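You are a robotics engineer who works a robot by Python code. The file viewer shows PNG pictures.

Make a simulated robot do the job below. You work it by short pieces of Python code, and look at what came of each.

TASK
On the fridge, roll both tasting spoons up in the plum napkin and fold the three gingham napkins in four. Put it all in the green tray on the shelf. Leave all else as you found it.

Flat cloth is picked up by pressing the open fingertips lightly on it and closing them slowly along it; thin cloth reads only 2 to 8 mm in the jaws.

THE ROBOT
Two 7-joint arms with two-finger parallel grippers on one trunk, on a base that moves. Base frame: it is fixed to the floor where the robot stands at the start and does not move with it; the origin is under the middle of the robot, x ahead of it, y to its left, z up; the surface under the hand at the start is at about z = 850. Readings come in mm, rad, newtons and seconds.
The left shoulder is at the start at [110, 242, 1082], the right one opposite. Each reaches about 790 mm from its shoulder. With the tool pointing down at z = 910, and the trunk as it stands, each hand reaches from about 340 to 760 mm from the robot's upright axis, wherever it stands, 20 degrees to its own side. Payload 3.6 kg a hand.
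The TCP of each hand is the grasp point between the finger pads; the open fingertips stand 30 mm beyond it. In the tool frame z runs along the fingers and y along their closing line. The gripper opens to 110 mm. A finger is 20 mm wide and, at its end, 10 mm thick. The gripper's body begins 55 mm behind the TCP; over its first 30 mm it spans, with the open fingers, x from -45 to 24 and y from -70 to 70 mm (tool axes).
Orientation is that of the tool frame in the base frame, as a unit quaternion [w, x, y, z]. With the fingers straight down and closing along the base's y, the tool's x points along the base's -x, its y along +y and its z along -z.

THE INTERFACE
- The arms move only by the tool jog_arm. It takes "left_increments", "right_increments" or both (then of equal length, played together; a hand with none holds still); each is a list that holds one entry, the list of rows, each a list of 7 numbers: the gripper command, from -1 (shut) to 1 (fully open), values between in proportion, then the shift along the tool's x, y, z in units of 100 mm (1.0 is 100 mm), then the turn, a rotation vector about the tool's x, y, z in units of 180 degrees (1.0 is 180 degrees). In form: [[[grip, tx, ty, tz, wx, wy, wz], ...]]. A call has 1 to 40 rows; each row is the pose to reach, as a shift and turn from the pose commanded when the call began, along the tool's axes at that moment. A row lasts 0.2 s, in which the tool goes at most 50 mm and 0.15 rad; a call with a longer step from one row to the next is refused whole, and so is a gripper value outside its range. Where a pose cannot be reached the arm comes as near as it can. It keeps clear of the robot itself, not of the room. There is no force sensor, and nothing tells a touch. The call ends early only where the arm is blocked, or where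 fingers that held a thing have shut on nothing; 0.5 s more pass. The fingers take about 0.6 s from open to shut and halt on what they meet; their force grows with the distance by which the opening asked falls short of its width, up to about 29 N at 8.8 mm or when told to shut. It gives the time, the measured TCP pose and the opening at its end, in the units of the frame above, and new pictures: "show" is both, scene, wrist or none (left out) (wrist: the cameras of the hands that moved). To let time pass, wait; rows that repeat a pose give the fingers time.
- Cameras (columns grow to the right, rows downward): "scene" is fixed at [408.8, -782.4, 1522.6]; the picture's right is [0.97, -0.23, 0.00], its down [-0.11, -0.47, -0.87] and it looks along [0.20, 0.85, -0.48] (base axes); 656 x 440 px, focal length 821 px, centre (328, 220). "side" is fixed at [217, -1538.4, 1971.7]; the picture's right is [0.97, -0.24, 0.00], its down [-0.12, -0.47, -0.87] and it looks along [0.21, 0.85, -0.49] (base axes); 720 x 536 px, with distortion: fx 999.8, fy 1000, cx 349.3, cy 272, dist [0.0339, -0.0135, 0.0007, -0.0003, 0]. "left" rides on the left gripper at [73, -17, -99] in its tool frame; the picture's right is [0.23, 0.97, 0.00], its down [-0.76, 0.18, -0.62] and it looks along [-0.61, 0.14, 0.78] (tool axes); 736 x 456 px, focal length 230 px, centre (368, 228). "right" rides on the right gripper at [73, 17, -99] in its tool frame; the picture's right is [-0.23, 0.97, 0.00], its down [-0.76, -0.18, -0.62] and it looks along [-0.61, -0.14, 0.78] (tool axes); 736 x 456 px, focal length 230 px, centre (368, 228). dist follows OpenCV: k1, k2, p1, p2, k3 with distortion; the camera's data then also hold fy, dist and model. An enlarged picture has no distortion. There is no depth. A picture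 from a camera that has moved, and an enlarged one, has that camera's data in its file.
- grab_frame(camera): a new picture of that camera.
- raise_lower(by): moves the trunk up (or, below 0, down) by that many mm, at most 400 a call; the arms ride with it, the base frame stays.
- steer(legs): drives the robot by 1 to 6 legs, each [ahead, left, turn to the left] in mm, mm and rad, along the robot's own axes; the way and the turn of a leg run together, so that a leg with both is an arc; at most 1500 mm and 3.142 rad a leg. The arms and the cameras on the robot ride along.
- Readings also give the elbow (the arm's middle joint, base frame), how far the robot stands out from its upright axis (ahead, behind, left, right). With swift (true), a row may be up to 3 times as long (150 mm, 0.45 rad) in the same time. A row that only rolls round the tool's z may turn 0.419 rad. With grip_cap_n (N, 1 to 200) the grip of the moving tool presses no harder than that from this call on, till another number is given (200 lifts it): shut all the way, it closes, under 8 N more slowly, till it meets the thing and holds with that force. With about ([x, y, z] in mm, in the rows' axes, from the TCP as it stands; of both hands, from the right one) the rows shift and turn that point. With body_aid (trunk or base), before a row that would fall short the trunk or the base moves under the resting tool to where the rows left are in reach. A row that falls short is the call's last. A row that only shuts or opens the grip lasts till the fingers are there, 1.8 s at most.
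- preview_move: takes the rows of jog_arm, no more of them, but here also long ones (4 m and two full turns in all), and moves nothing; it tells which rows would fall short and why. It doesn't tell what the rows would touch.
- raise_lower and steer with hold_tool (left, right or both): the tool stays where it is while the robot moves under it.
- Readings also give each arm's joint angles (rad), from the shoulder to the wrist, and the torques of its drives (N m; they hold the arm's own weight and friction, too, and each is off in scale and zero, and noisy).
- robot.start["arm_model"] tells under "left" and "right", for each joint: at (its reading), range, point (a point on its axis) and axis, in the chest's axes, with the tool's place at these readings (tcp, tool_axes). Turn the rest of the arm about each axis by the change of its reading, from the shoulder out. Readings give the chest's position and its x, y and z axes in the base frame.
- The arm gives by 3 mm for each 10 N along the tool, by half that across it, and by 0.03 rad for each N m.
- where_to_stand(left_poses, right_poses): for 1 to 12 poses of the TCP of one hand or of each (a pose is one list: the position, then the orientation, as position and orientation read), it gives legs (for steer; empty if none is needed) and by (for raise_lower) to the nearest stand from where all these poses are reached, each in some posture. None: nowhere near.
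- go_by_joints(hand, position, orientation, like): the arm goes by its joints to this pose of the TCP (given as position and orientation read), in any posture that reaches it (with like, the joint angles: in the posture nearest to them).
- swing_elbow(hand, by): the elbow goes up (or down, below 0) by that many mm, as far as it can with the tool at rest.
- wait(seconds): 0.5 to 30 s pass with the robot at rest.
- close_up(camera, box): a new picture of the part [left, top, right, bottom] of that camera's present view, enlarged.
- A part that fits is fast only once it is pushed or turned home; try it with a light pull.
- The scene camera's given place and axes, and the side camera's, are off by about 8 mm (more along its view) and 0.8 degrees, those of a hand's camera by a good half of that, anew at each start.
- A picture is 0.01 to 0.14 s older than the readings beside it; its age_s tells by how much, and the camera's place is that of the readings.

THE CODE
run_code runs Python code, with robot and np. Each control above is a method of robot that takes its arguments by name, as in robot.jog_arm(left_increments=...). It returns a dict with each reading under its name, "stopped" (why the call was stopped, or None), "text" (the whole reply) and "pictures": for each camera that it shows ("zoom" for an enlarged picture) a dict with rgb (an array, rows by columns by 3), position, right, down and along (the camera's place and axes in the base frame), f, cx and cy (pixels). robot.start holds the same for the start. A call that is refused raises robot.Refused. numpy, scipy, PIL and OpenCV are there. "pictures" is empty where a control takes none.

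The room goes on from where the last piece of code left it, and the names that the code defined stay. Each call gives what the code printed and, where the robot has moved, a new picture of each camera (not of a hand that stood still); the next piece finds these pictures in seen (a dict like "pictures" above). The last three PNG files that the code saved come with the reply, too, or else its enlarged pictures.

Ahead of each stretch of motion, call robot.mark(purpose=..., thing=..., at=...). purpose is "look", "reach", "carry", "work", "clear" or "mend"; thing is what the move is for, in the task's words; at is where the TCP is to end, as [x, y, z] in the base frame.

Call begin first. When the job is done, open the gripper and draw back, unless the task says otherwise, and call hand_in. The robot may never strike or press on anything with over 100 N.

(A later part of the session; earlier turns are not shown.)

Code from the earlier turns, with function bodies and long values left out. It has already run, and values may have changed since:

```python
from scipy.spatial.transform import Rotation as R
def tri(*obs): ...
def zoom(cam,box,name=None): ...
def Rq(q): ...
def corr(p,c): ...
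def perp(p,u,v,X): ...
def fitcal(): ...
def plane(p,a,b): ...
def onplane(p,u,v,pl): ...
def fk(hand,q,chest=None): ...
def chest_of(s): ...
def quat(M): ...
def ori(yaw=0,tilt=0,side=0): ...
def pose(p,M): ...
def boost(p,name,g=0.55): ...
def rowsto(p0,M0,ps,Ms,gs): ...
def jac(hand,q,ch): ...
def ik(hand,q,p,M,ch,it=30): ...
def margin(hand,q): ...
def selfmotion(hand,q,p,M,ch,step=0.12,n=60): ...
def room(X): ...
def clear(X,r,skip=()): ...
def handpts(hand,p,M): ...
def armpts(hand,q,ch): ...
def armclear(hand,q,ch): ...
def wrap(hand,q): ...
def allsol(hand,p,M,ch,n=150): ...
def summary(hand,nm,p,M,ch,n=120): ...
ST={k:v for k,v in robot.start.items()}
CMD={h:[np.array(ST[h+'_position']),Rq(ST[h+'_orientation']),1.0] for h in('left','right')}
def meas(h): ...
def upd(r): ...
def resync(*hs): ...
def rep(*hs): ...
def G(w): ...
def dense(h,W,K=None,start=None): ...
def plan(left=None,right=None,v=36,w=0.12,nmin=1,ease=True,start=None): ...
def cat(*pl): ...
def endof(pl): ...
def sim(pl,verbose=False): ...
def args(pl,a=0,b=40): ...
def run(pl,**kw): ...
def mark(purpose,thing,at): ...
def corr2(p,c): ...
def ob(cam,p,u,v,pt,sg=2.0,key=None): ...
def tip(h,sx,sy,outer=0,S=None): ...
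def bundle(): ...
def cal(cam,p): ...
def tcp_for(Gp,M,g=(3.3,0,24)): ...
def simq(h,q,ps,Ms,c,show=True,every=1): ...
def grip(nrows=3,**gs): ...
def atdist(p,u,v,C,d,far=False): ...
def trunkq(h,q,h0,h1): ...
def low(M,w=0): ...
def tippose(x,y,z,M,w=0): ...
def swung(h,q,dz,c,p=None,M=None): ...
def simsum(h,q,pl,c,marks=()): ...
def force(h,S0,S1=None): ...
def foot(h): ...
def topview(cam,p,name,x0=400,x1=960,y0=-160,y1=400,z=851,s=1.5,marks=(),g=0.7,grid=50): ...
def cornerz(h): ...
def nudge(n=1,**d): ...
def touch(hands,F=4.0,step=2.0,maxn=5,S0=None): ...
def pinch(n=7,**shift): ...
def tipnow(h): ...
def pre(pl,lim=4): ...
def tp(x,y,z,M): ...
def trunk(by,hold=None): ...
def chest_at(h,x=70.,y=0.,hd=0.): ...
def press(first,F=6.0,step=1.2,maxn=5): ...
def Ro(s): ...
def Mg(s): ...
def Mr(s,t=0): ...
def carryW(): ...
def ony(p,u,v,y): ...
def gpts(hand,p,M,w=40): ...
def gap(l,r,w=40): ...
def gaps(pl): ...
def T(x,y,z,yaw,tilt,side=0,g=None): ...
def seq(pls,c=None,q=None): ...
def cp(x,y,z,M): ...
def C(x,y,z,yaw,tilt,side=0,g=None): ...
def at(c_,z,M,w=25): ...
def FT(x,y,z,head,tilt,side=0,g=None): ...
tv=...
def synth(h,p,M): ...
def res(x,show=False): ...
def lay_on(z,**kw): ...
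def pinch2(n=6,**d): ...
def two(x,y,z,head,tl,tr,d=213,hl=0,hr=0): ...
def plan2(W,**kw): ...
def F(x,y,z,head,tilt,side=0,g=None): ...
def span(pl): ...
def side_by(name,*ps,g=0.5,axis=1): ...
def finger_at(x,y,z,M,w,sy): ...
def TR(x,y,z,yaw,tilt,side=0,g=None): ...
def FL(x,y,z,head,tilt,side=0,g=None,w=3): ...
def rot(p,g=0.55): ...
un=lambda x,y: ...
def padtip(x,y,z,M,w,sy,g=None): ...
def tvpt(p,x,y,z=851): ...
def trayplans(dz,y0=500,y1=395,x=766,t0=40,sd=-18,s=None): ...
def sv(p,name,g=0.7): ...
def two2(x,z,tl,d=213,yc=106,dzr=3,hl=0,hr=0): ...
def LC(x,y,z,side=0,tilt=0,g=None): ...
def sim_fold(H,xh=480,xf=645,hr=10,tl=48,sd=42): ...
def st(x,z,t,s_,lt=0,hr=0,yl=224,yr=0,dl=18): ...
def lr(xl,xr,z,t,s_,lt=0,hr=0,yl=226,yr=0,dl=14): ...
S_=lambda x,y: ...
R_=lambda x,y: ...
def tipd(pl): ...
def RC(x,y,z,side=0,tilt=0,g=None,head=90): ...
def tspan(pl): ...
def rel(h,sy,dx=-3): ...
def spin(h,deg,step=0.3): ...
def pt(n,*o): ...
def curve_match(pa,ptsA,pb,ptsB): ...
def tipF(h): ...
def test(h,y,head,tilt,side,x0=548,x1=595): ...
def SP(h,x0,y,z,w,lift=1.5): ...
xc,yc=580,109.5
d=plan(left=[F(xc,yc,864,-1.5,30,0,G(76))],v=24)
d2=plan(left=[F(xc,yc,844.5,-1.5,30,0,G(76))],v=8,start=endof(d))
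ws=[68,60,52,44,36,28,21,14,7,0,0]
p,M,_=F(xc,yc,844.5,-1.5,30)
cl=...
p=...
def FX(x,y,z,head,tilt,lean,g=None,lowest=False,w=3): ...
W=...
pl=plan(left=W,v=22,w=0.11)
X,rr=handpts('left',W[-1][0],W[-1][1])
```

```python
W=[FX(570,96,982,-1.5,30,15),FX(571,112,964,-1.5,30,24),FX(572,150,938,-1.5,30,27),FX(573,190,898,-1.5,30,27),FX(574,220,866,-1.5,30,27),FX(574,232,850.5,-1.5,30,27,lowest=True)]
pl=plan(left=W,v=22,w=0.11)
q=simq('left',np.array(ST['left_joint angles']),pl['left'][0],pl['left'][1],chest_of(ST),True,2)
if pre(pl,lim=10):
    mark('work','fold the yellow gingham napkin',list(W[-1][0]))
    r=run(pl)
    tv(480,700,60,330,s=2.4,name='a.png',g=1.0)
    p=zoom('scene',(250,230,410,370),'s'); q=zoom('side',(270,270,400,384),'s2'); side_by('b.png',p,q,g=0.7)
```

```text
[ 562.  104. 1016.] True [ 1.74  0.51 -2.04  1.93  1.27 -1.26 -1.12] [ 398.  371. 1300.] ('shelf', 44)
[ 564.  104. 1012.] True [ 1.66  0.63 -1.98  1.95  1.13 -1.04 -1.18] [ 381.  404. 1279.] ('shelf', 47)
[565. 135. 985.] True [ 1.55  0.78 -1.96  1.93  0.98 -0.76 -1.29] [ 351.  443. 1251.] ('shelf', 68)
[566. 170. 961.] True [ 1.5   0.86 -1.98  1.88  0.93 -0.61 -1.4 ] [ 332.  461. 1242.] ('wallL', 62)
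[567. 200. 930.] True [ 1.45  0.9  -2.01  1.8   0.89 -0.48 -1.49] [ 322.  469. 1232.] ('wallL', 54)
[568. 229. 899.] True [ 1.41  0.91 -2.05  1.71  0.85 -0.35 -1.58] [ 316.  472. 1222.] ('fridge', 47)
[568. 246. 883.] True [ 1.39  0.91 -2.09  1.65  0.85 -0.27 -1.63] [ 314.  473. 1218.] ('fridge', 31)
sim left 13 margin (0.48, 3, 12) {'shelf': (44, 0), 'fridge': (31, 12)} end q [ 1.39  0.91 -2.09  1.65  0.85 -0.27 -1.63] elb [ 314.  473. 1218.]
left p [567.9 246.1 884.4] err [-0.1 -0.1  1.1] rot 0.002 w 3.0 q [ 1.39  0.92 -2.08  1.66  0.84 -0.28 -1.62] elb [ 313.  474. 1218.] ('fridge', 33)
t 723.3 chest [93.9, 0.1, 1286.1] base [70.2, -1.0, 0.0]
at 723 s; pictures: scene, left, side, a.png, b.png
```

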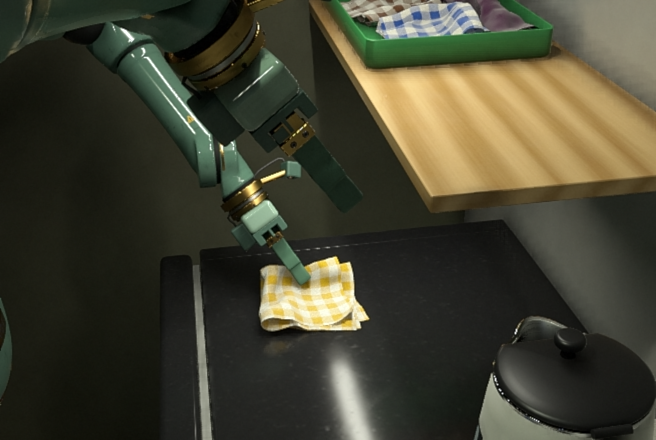

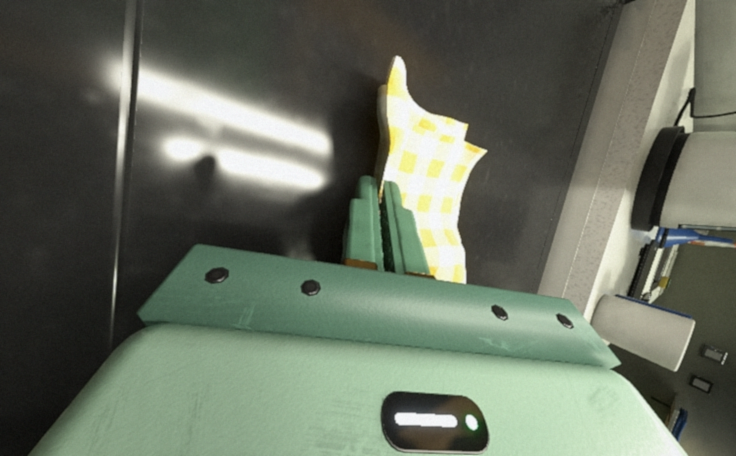

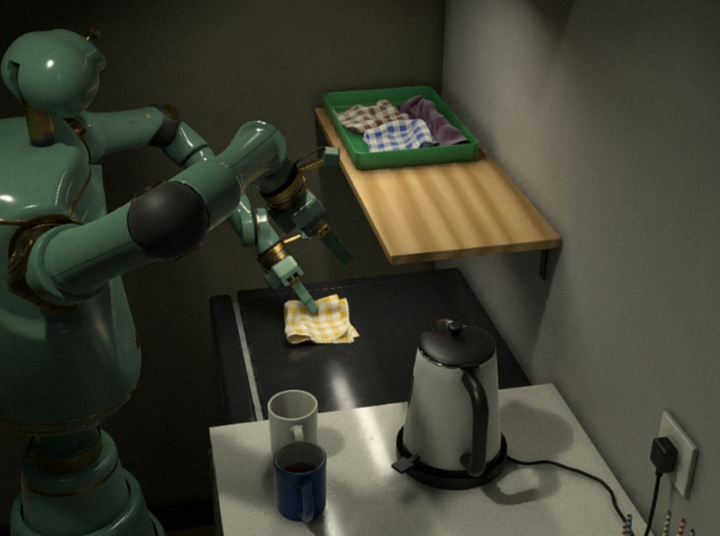

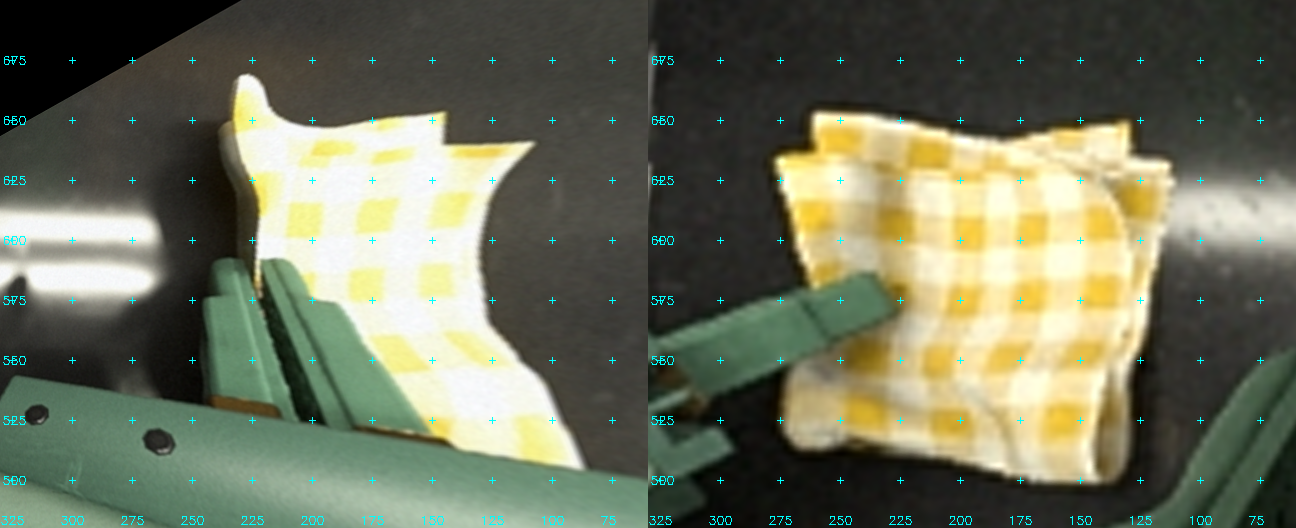

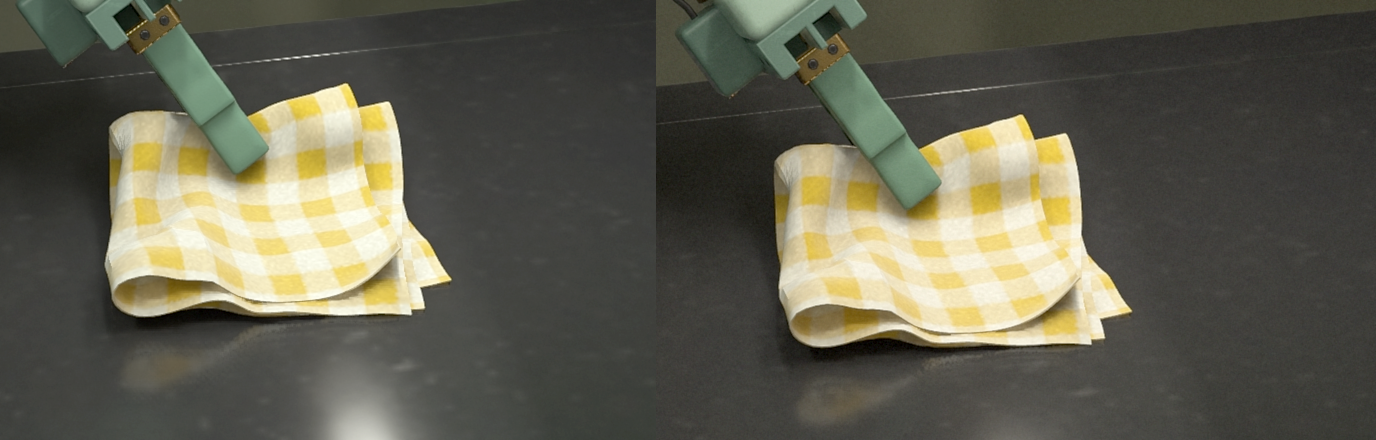

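```python
WC=[FX(572,208,888,-1.5,30,27),FX(560,186,990,-1.5,32,21),FX(548,182,1120,-1,36,14),FX(554,194,1250,-1,40,10),FX(598,212,1352,-1,43,10),FX(688,228,1372,-1,40,14),FX(760,236,1352,-1,35,20)]
plc=plan(left=WC,v=40,w=0.11)
WT=[FX(767,246,1318,-1,33,25),FX(768,274,1290,-1,32,27),FX(768,306,1254,-1,32,27),FX(768,330,1222,-1,32,27),FX(768,340,1200,-1,32,27,lowest=True)]
plt_=plan(left=WT,v=20,w=0.11,start=endof(plc))
seq([plc,plt_]); pre(cat(plc,plt_),lim=10)
q=simq('left',np.array(ST['left_joint angles']),*cat(plc,plt_)['left'][:2],chest_of(ST),True,3)
p=zoom('side',(315,75,490,185),'t'); sv(p,'a.png',0.8)
```

```text
part 0 gap 
   left 19 bad 0 margin (np.float64(0.27), 4, 7) {'wallL': (38, 5)} end q [ 2.1   0.42 -1.66  0.67  2.34 -1.52 -2.33] elb [ 380.  344. 1413.]
part 1 gap 
   left 11 bad 0 margin (np.float64(0.33), 7, 10) {'shelf': (41, 10), 'trF': (12, 10)} end q [ 1.81  0.64 -1.57  0.66  2.4  -1.37 -2.67] elb [ 377.  405. 1329.]
sim left 30 margin (0.27, 4, 7) {'shelf': (41, 29), 'wallL': (38, 5), 'trF': (12, 29)} end q [ 1.81  0.64 -1.57  0.66  2.4  -1.37 -2.67] elb [ 377.  405. 1329.]
[567. 232. 900.] True [ 1.41  0.92 -2.06  1.71  0.86 -0.35 -1.58] [ 315.  473. 1224.] ('fridge', 48)
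[ 554.  198. 1011.] True [ 1.67  0.97 -2.02  2.04  1.04 -0.78 -1.41] [ 312.  484. 1277.] ('wallL', 40)
[ 539.  190. 1128.] True [ 1.98  0.97 -1.98  2.23  1.35 -1.13 -1.31] [ 303.  485. 1338.] ('wallL', 39)
[ 541.  196. 1246.] True [ 2.27  0.95 -1.91  2.19  1.73 -1.34 -1.39] [ 285.  479. 1396.] ('wallL', 45)
[ 570.  212. 1365.] True [ 2.42  0.88 -1.82  1.91  2.01 -1.46 -1.61] [ 275.  465. 1434.] ('wallL', 60)
[ 672.  235. 1400.] True [ 2.28  0.69 -1.75  1.33  2.15 -1.45 -1.98] [ 324.  418. 1435.] ('wallL', 105)
[ 751.  247. 1380.] True [ 2.1   0.42 -1.66  0.67  2.34 -1.52 -2.33] [ 380.  344. 1413.] ('trF', 157)
[ 760.  266. 1337.] True [ 2.    0.47 -1.61  0.64  2.39 -1.48 -2.41] [ 386.  357. 1386.] ('trF', 110)
[ 761.  307. 1296.] True [ 1.93  0.56 -1.59  0.65  2.4  -1.45 -2.52] [ 383.  382. 1362.] ('trF', 69)
[ 761.  343. 1251.] True [ 1.84  0.62 -1.58  0.66  2.4  -1.39 -2.63] [ 378.  400. 1338.] ('trF', 26)
[ 761.  354. 1233.] True [ 1.81  0.64 -1.57  0.66  2.4  -1.37 -2.67] [ 377.  405. 1329.] ('trF', 12)
at 723 s; pictures: scene, side, a.png
```

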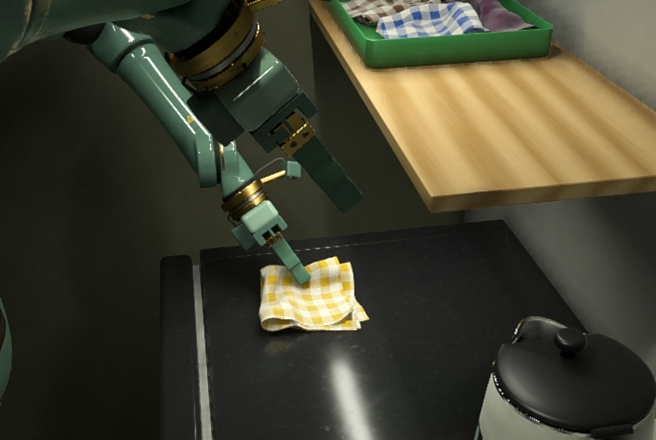

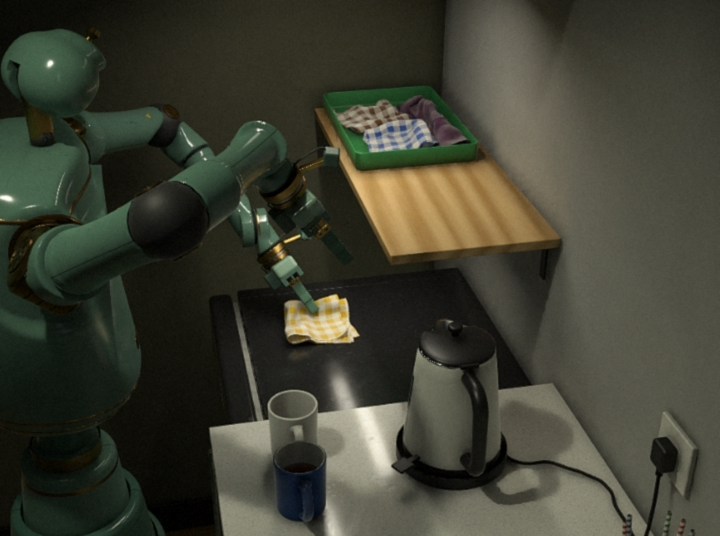

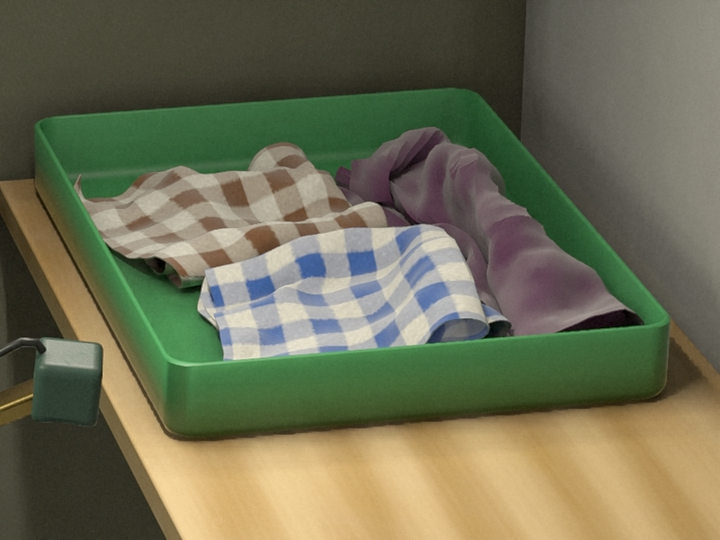

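```python
p,M,g=CMD['left']; print(M[:,1].round(2))
ws=[8,14,14]
pl={'left':(np.array([p+M[:,1]*(w-3)/2+[0.03*i,0,0] for i,w in enumerate(ws)]),np.array([M]*len(ws)),np.array([G(w) for w in ws]))}
pHold=p.copy()
r=run(pl)
p=zoom('scene',(250,230,410,370),'s'); q=zoom('left',(270,40,530,280),'l'); side_by('b.png',p,q,g=0.8)
```

```text
[-0.02 -0.89  0.45]
left p [567.3 240.8 886.7] err [-0.7 -0.5  0.9] rot 0.004 w 13.9 q [ 1.39  0.92 -2.06  1.67  0.84 -0.3  -1.6 ] elb [ 314.  473. 1218.] ('fridge', 35)
t 724.1 chest [93.9, 0.1, 1286.1] base [70.3, -1.0, 0.0]
at 724 s; pictures: scene, left, side, b.png
```

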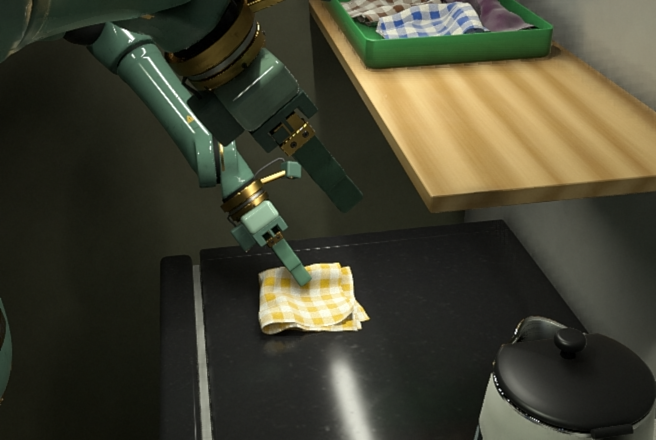

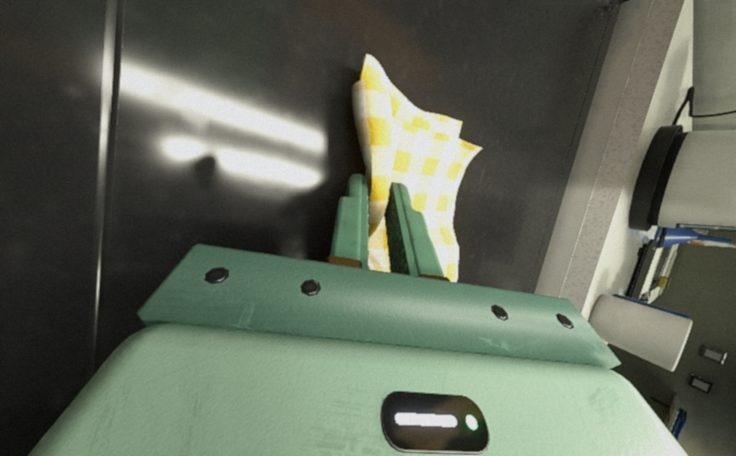

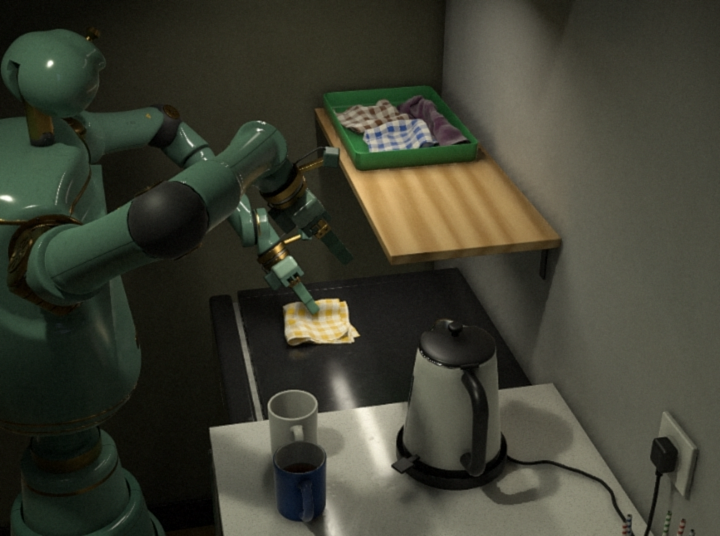

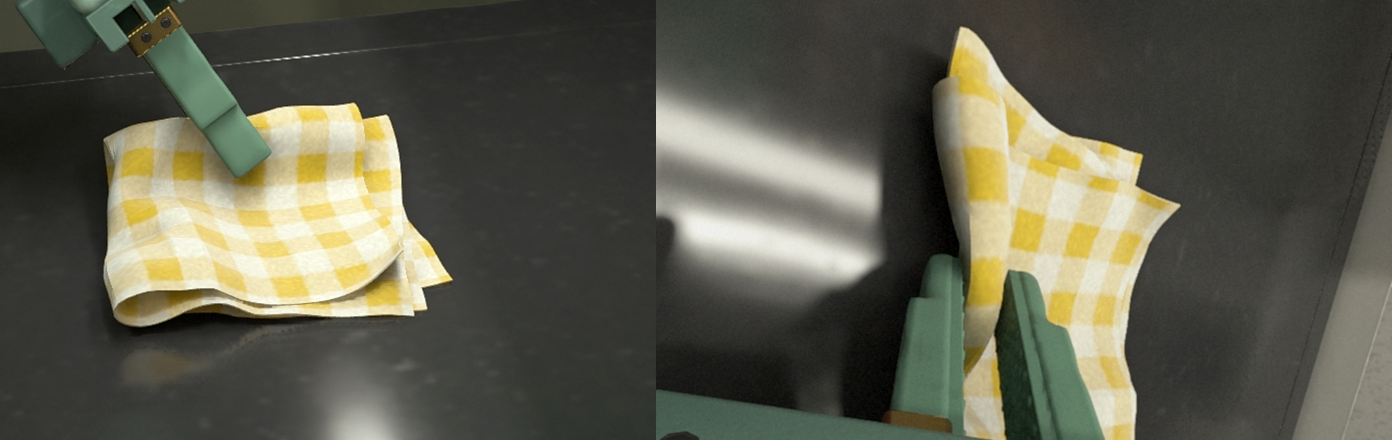

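```python
p,M,g=CMD['left']
ws=[8,0,0]
pl={'left':(np.array([pHold+M[:,1]*max(w-3,0)/2+[0.03*i,0,0] for i,w in enumerate(ws)]),np.array([M]*len(ws)),np.array([G(w) for w in ws]))}
mark('reach','yellow gingham napkin',list(pHold))
r=run(pl)
p=zoom('scene',(250,230,410,370),'s'); q=zoom('left',(270,40,530,280),'l'); side_by('b.png',p,q,g=0.8)
```

```text
left p [567.2 246.  884.6] err [-0.9 -0.2  1.3] rot 0.004 w 2.6 q [ 1.39  0.92 -2.08  1.66  0.84 -0.28 -1.61] elb [ 313.  474. 1219.] ('fridge', 33)
t 724.8 chest [93.9, 0.0, 1286.1] base [70.3, -1.0, 0.0]
at 725 s; pictures: scene, left, side, b.png
```

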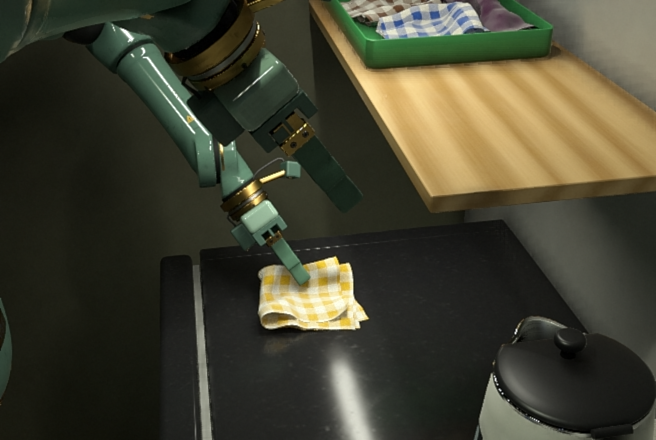

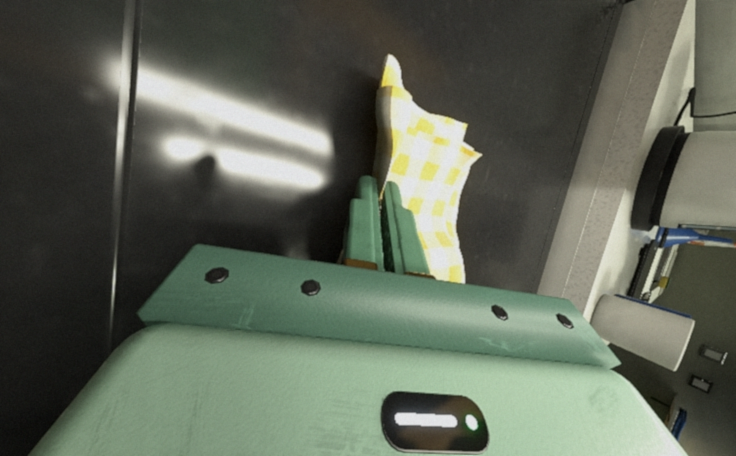

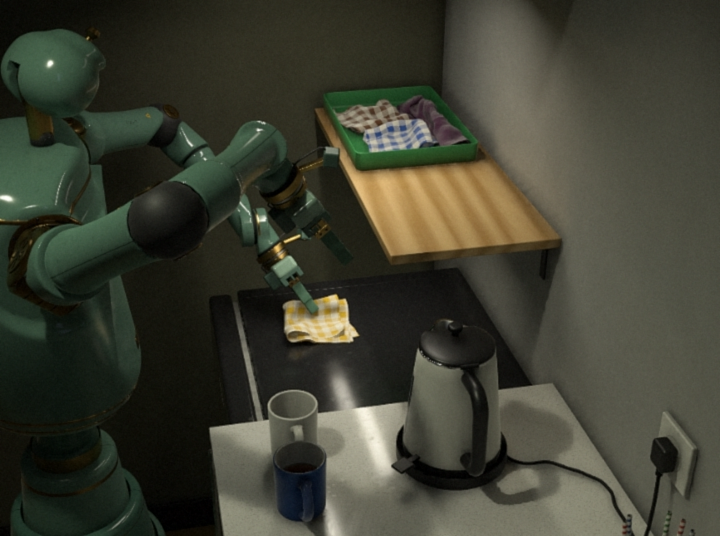

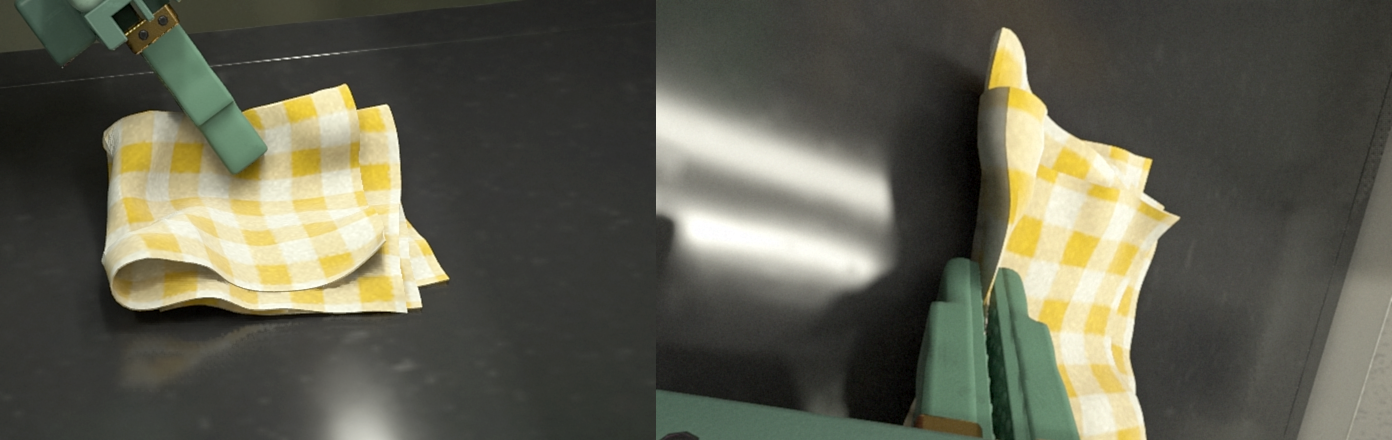

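```python
WC=[FX(572,208,888,-1.5,30,27),FX(560,184,990,-1.5,32,20),FX(548,180,1120,-1,35,13),FX(554,192,1250,-1,39,10),FX(598,212,1356,-1,42,10),FX(690,230,1374,-1,39,15),FX(768,242,1348,-1,33,22)]
plc=plan(left=WC,v=36,w=0.11)
if pre(plc,lim=20):
    mark('carry','yellow gingham napkin',list(FX(774,340,1200,-1,30,27,lowest=True)[0]))
    r=run(plc)
    tv(660,940,190,570,s=2.0,z=1200,name='a.png',cams=('left',),g=1.0)
    p=zoom('side',(300,10,500,185),'t'); sv(p,'b.png',0.8)
```

```text
sim left 22 margin (0.29, 4, 8) {'wallL': (41, 5)} end q [ 2.07  0.32 -1.62  0.4   2.42 -1.61 -2.44] elb [ 392.  311. 1409.]
left p [ 759.4  253.  1377.7] err [-0.8 -0.6  1.3] rot 0.003 w 2.6 q [ 2.06  0.34 -1.59  0.45  2.38 -1.61 -2.42] elb [ 391.  318. 1409.] ('trF', 155)
t 729.9 chest [93.4, 0.3, 1287.2] base [70.2, -1.0, 0.0]
at 731 s; pictures: scene, left, side, a.png, b.png
```

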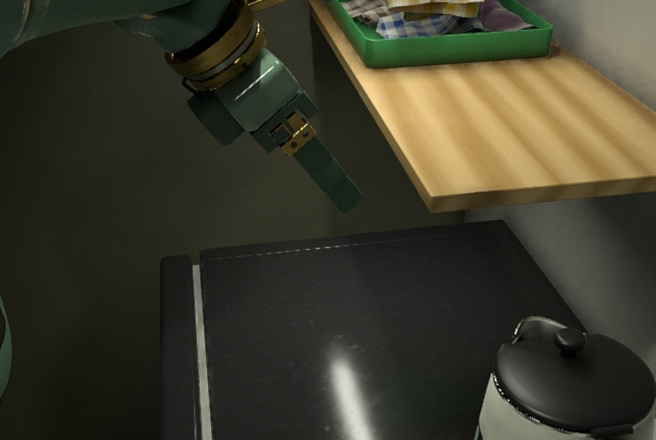

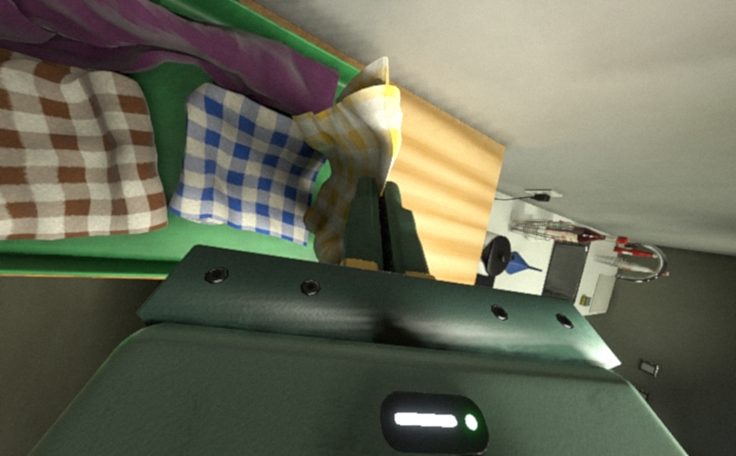

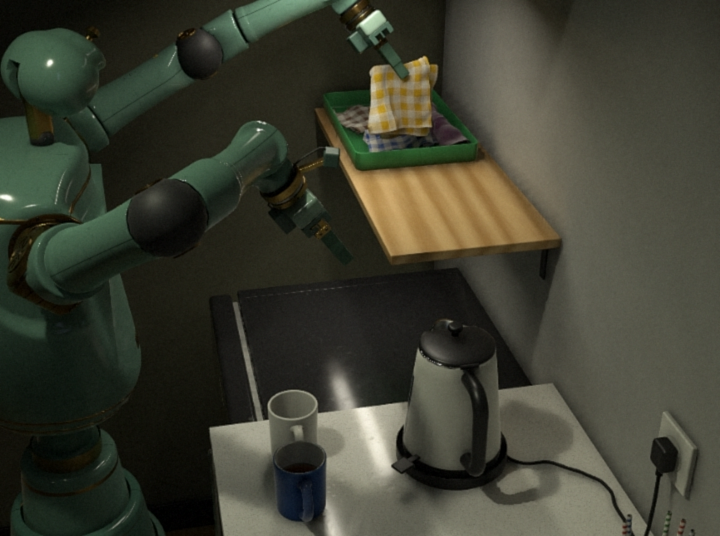

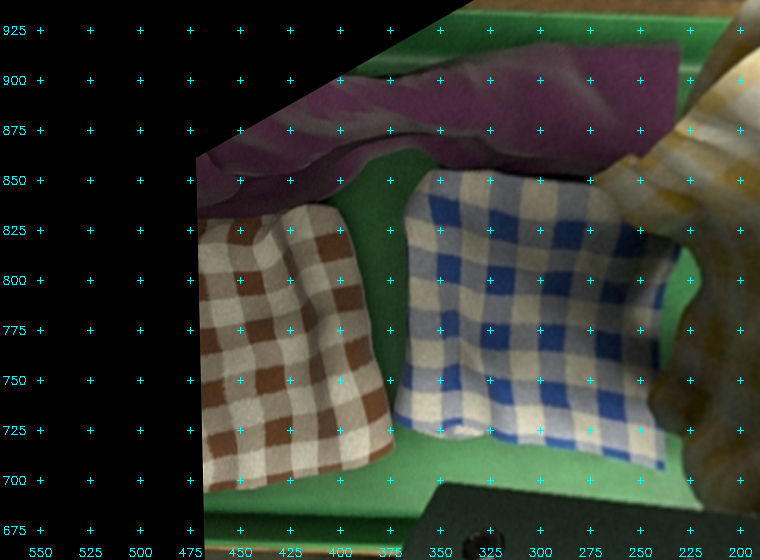

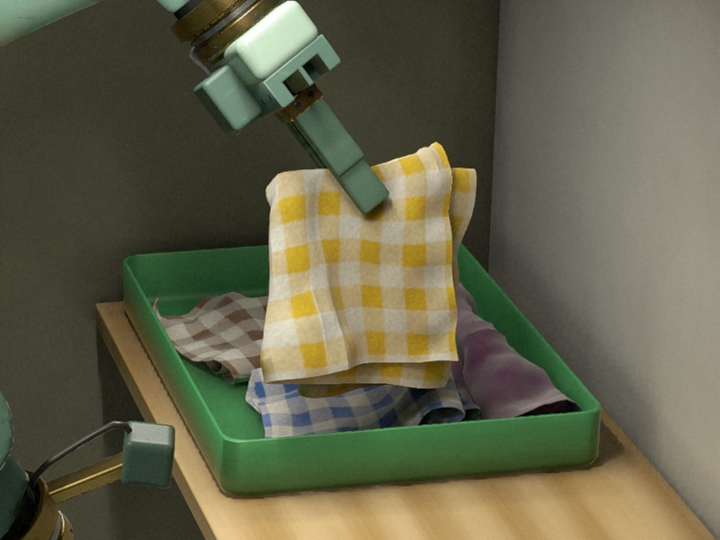

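```python
a=zoom('left',(270,60,430,280),'l'); b=zoom('scene',(370,0,510,70),'s'); side_by('a.png',a,b,g=0.6)
c_=zoom('side',(355,95,450,160),'s2'); sv(c_,'b.png',0.7)
print(a['position'].round())
```

```text
[ 769.  314. 1486.]
at 731 s; pictures: a.png, b.png
```

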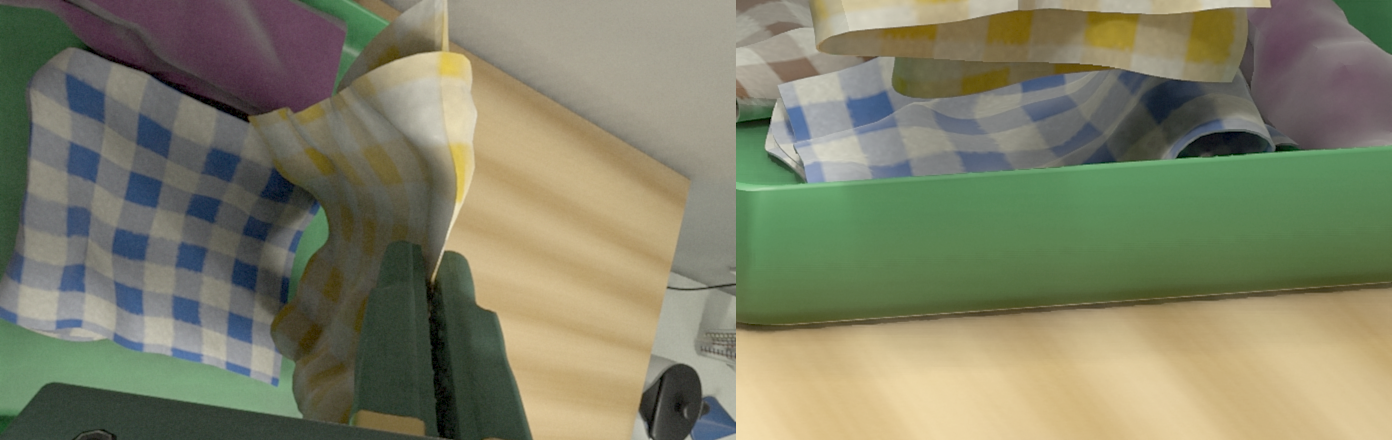

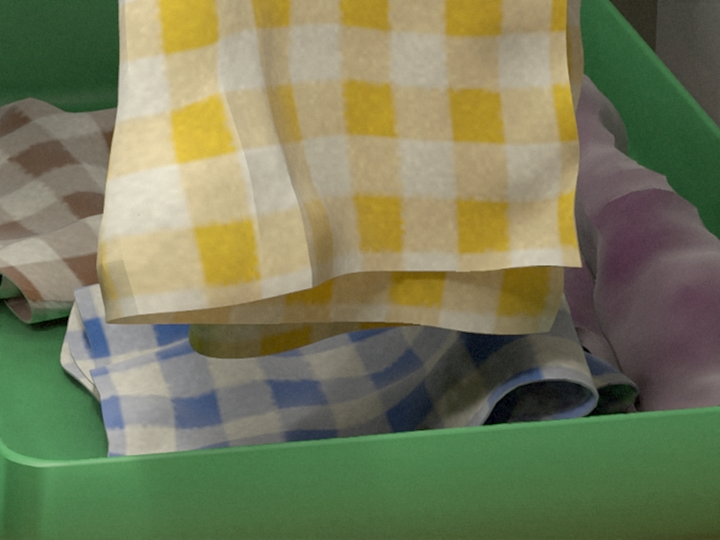

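```python
WT=[FX(768,224,1332,-1,33,26),FX(769,238,1312,-1,32,27),FX(770,284,1291,-1,32,27),FX(772,324,1256,-1,31,27),FX(773,351,1223,-1,31,27),FX(774,360,1200,-1,30,27,lowest=True)]
plt_=plan(left=WT,v=19,w=0.11)
q=simq('left',np.array(ST['left_joint angles']),*plt_['left'][:2],chest_of(ST),True,2)
if pre(plt_,lim=10):
    mark('carry','yellow gingham napkin',list(WT[-1][0]))
    r=run(plt_)
    p=zoom('side',(315,55,490,185),'t'); sv(p,'a.png',0.8)
    q=zoom('left',(250,30,560,290),'l'); sv(q,'b.png',0.8)
```

```text
[ 760.  243. 1369.] True [ 2.04  0.36 -1.59  0.52  2.38 -1.56 -2.39] [ 391.  326. 1403.] ('trF', 144)
[ 762.  251. 1340.] True [ 1.99  0.43 -1.57  0.6   2.39 -1.5  -2.4 ] [ 391.  346. 1386.] ('trF', 113)
[ 763.  284. 1325.] True [ 1.96  0.48 -1.56  0.58  2.4  -1.51 -2.47] [ 389.  359. 1377.] ('trF', 98)
[ 764.  315. 1305.] True [ 1.92  0.5  -1.54  0.51  2.42 -1.53 -2.56] [ 389.  365. 1367.] ('trF', 79)
[ 766.  342. 1280.] True [ 1.88  0.49 -1.52  0.4   2.44 -1.55 -2.67] [ 394.  363. 1355.] ('trF', 55)
[ 766.  365. 1251.] True [ 1.83  0.49 -1.5   0.32  2.45 -1.55 -2.77] [ 397.  363. 1341.] ('trF', 30)
[ 768.  374. 1233.] False [ 1.81  0.59 -1.59  0.49  2.5  -1.47 -2.75] [ 385.  391. 1330.] ('trF', 8)
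sim left 13 margin (0.23, 7, 11) {'shelf': (37, 12), 'trF': (8, 12)} end q [ 1.81  0.59 -1.59  0.49  2.5  -1.47 -2.75] elb [ 385.  391. 1330.]
NOT RUN
at 731 s; pictures: scene, side
```

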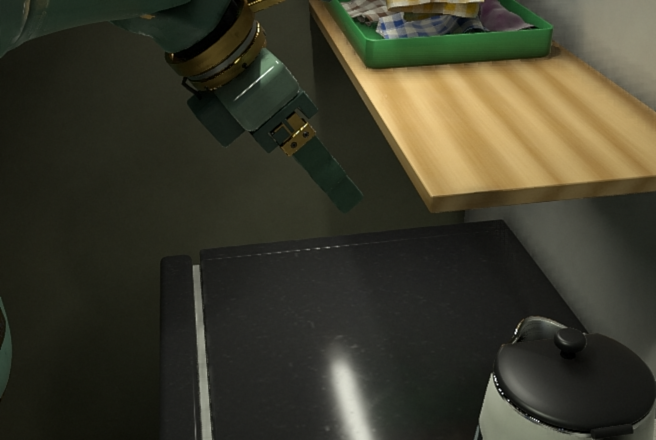

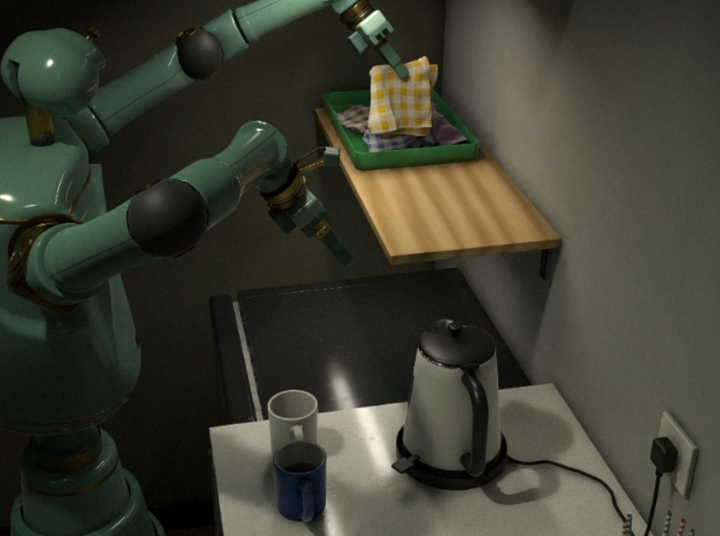

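```python
c=chest_of(ST); q0=np.array(ST['left_joint angles'])
def endtest(w):
    pl=plan(left=[FX(769,284,1291,-1,32,25),w]); q=simq('left',q0,*pl['left'][:2],c,False)
    X,rr=armpts('left',q,c); d=clear(X,rr); g=clear(gpts('left',w[0],w[1],22),0)
    print(round(d['trF']),round(g['trF']),'q4',q[3].round(2),'q7',q[6].round(2),'err',np.linalg.norm(fk('left',q,c)[0]-w[0]).round(1))
print('old');endtest(FL(775,346,1191,3,34,26))
for x,t,l,z in[(774,30,27,1200),(772,33,23,1203),(772,32,21,1203),(770,31,22,1203),(770,33,20,1202),(774,35,22,1204)]:
    print(x,t,l,z,end=': '); endtest(FX(x,358,z,-1,t,l,lowest=True))
```

```text
old
27 21 q4 0.54 q7 -2.94 err 0.0
774 30 27 1200: 16 18 q4 0.25 q7 -2.82 err 3.9
772 33 23 1203: 18 17 q4 0.61 q7 -2.71 err 0.0
772 32 21 1203: 21 19 q4 0.58 q7 -2.71 err 0.0
770 31 22 1203: 21 18 q4 0.53 q7 -2.72 err 0.0
770 33 20 1202: 19 16 q4 0.68 q7 -2.67 err 0.0
774 35 22 1204: 18 17 q4 0.7 q7 -2.68 err 0.0
at 731 s; pictures: none, as the robot has not moved
```

```python
WT=[FX(768,224,1332,-1,33,26),FX(769,238,1312,-1,33,27),FX(770,284,1291,-1,33,26),FX(771,324,1256,-1,33,24),FX(772,351,1223,-1,33,22),FX(772,360,1202,-1,33,22,lowest=True)]
plt_=plan(left=WT,v=19,w=0.11)
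if pre(plt_,lim=10):
    mark('carry','yellow gingham napkin',list(WT[-1][0]))
    r=run(plt_)
    p=zoom('side',(315,55,490,185),'t'); sv(p,'a.png',0.8)
    q=zoom('left',(250,30,560,290),'l'); sv(q,'b.png',0.8)
```

```text
sim left 13 margin (0.3, 7, 12) {'trF': (18, 12)} end q [ 1.82  0.63 -1.57  0.62  2.32 -1.38 -2.71] elb [ 379.  401. 1332.]
left p [ 763.8  371.6 1235.8] err [-0.4 -0.   1.1] rot 0.001 w 2.6 q [ 1.81  0.63 -1.53  0.63  2.3  -1.4  -2.69] elb [ 378.  403. 1332.] ('trF', 18)
t 733.6 chest [93.5, 0.1, 1287.4] base [70.3, -1.0, 0.0]
at 734 s; pictures: scene, left, side, a.png, b.png
```

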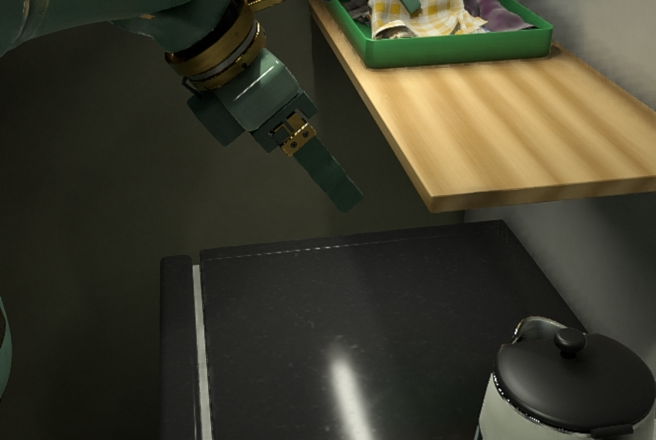

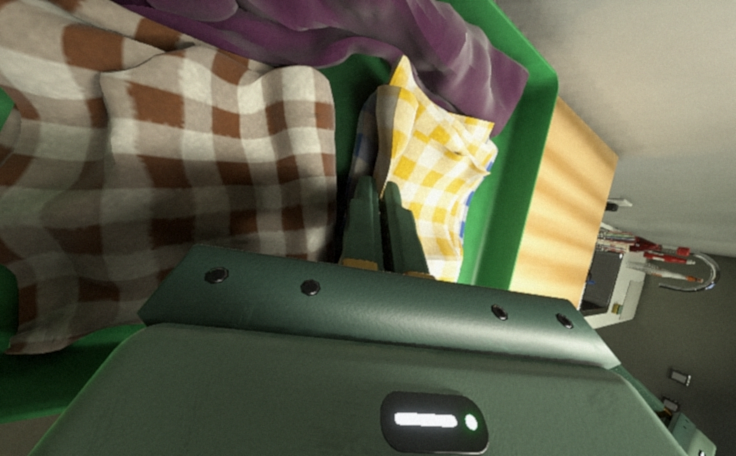

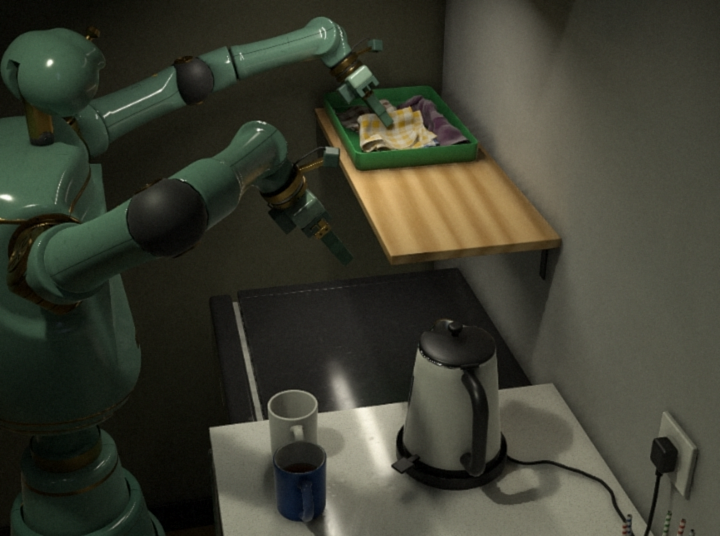

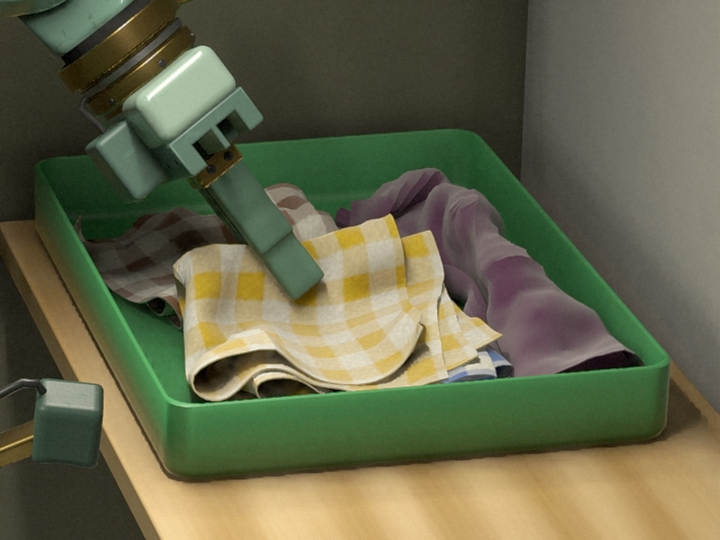

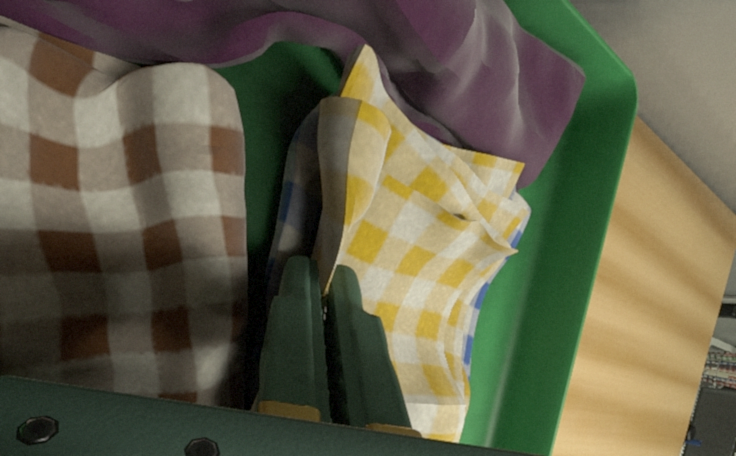

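```python
p,M,g=CMD['left']
W=[(p+M[:,1]*4,M,G(11)),(p+M[:,1]*9.5,M,G(22)),(p+M[:,1]*9.5-M[:,2]*45,M,G(24)),F(735,362,1292,3,38,10,G(60)),F(715,350,1320,3,42,0,G(90))]
pl=cat(*(lambda a:(a,plan(left=W[2:],v=26,w=0.12,start=endof(a))))(plan(left=W[:2],v=5,nmin=3,ease=False)))
if pre(pl,lim=10):
    mark('clear','yellow gingham napkin',list(W[-1][0]))
    r=run(pl)
    tv(660,940,190,570,s=2.4,z=1205,name='a.png',cams=('left',),g=0.9)
    p=zoom('side',(315,75,490,185),'t'); sv(p,'b.png',0.8)
```

```text
sim left 11 margin (0.31, 7, 0) {'trF': (19, 0)} end q [ 2.15  0.81 -1.73  1.28  1.9  -1.47 -2.17] elb [ 322.  447. 1397.]
left p [ 701.8  349.2 1350. ] err [-0.6 -0.1  1. ] rot 0.006 w 89.8 q [ 2.2   0.8  -1.8   1.3   1.92 -1.43 -2.17] elb [ 318.  447. 1404.] ('wallL', 76)
t 736.2 chest [94.0, 0.2, 1286.6] base [70.2, -1.0, 0.0]
at 736 s; pictures: scene, left, side, a.png, b.png
```

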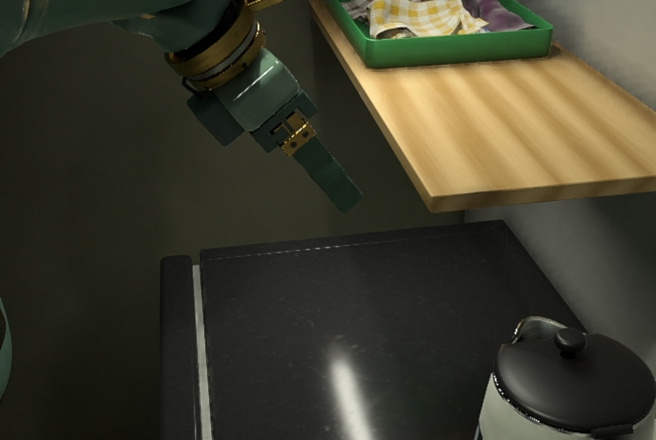

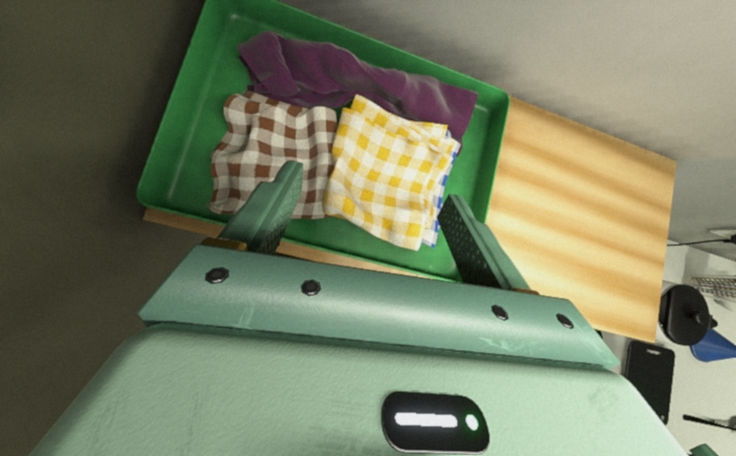

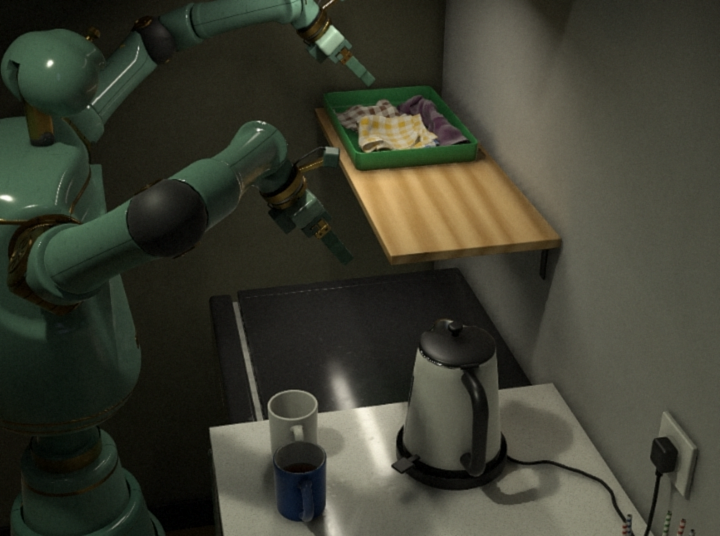

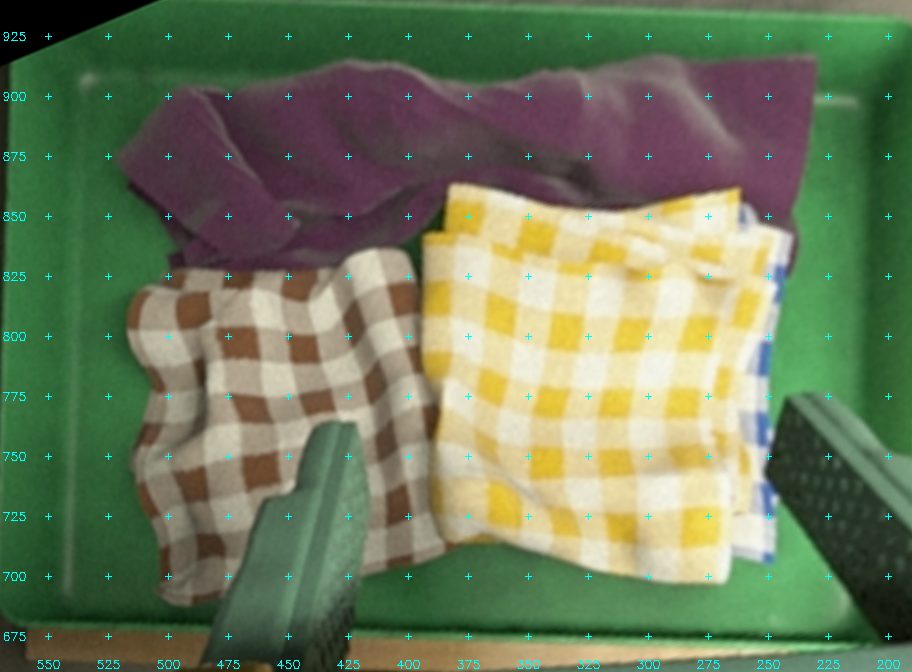

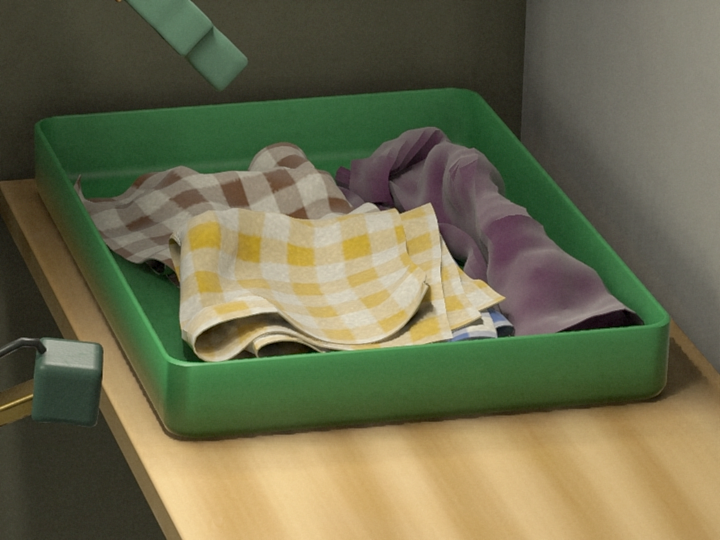

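```python
a=zoom('left',(310,80,480,260),'l'); b=zoom('side',(350,105,450,160),'s2'); side_by('a.png',a,b,g=0.9)
a2=zoom('left',(195,15,375,230),'l2'); sv(a2,'b.png',0.75)
a3=zoom('left',(330,50,500,160),'l3'); b3=zoom('scene',(360,0,545,60),'s3'); side_by('c.png',a3,b3,g=0.65)
```

```text
at 736 s; pictures: a.png, b.png, c.png
```

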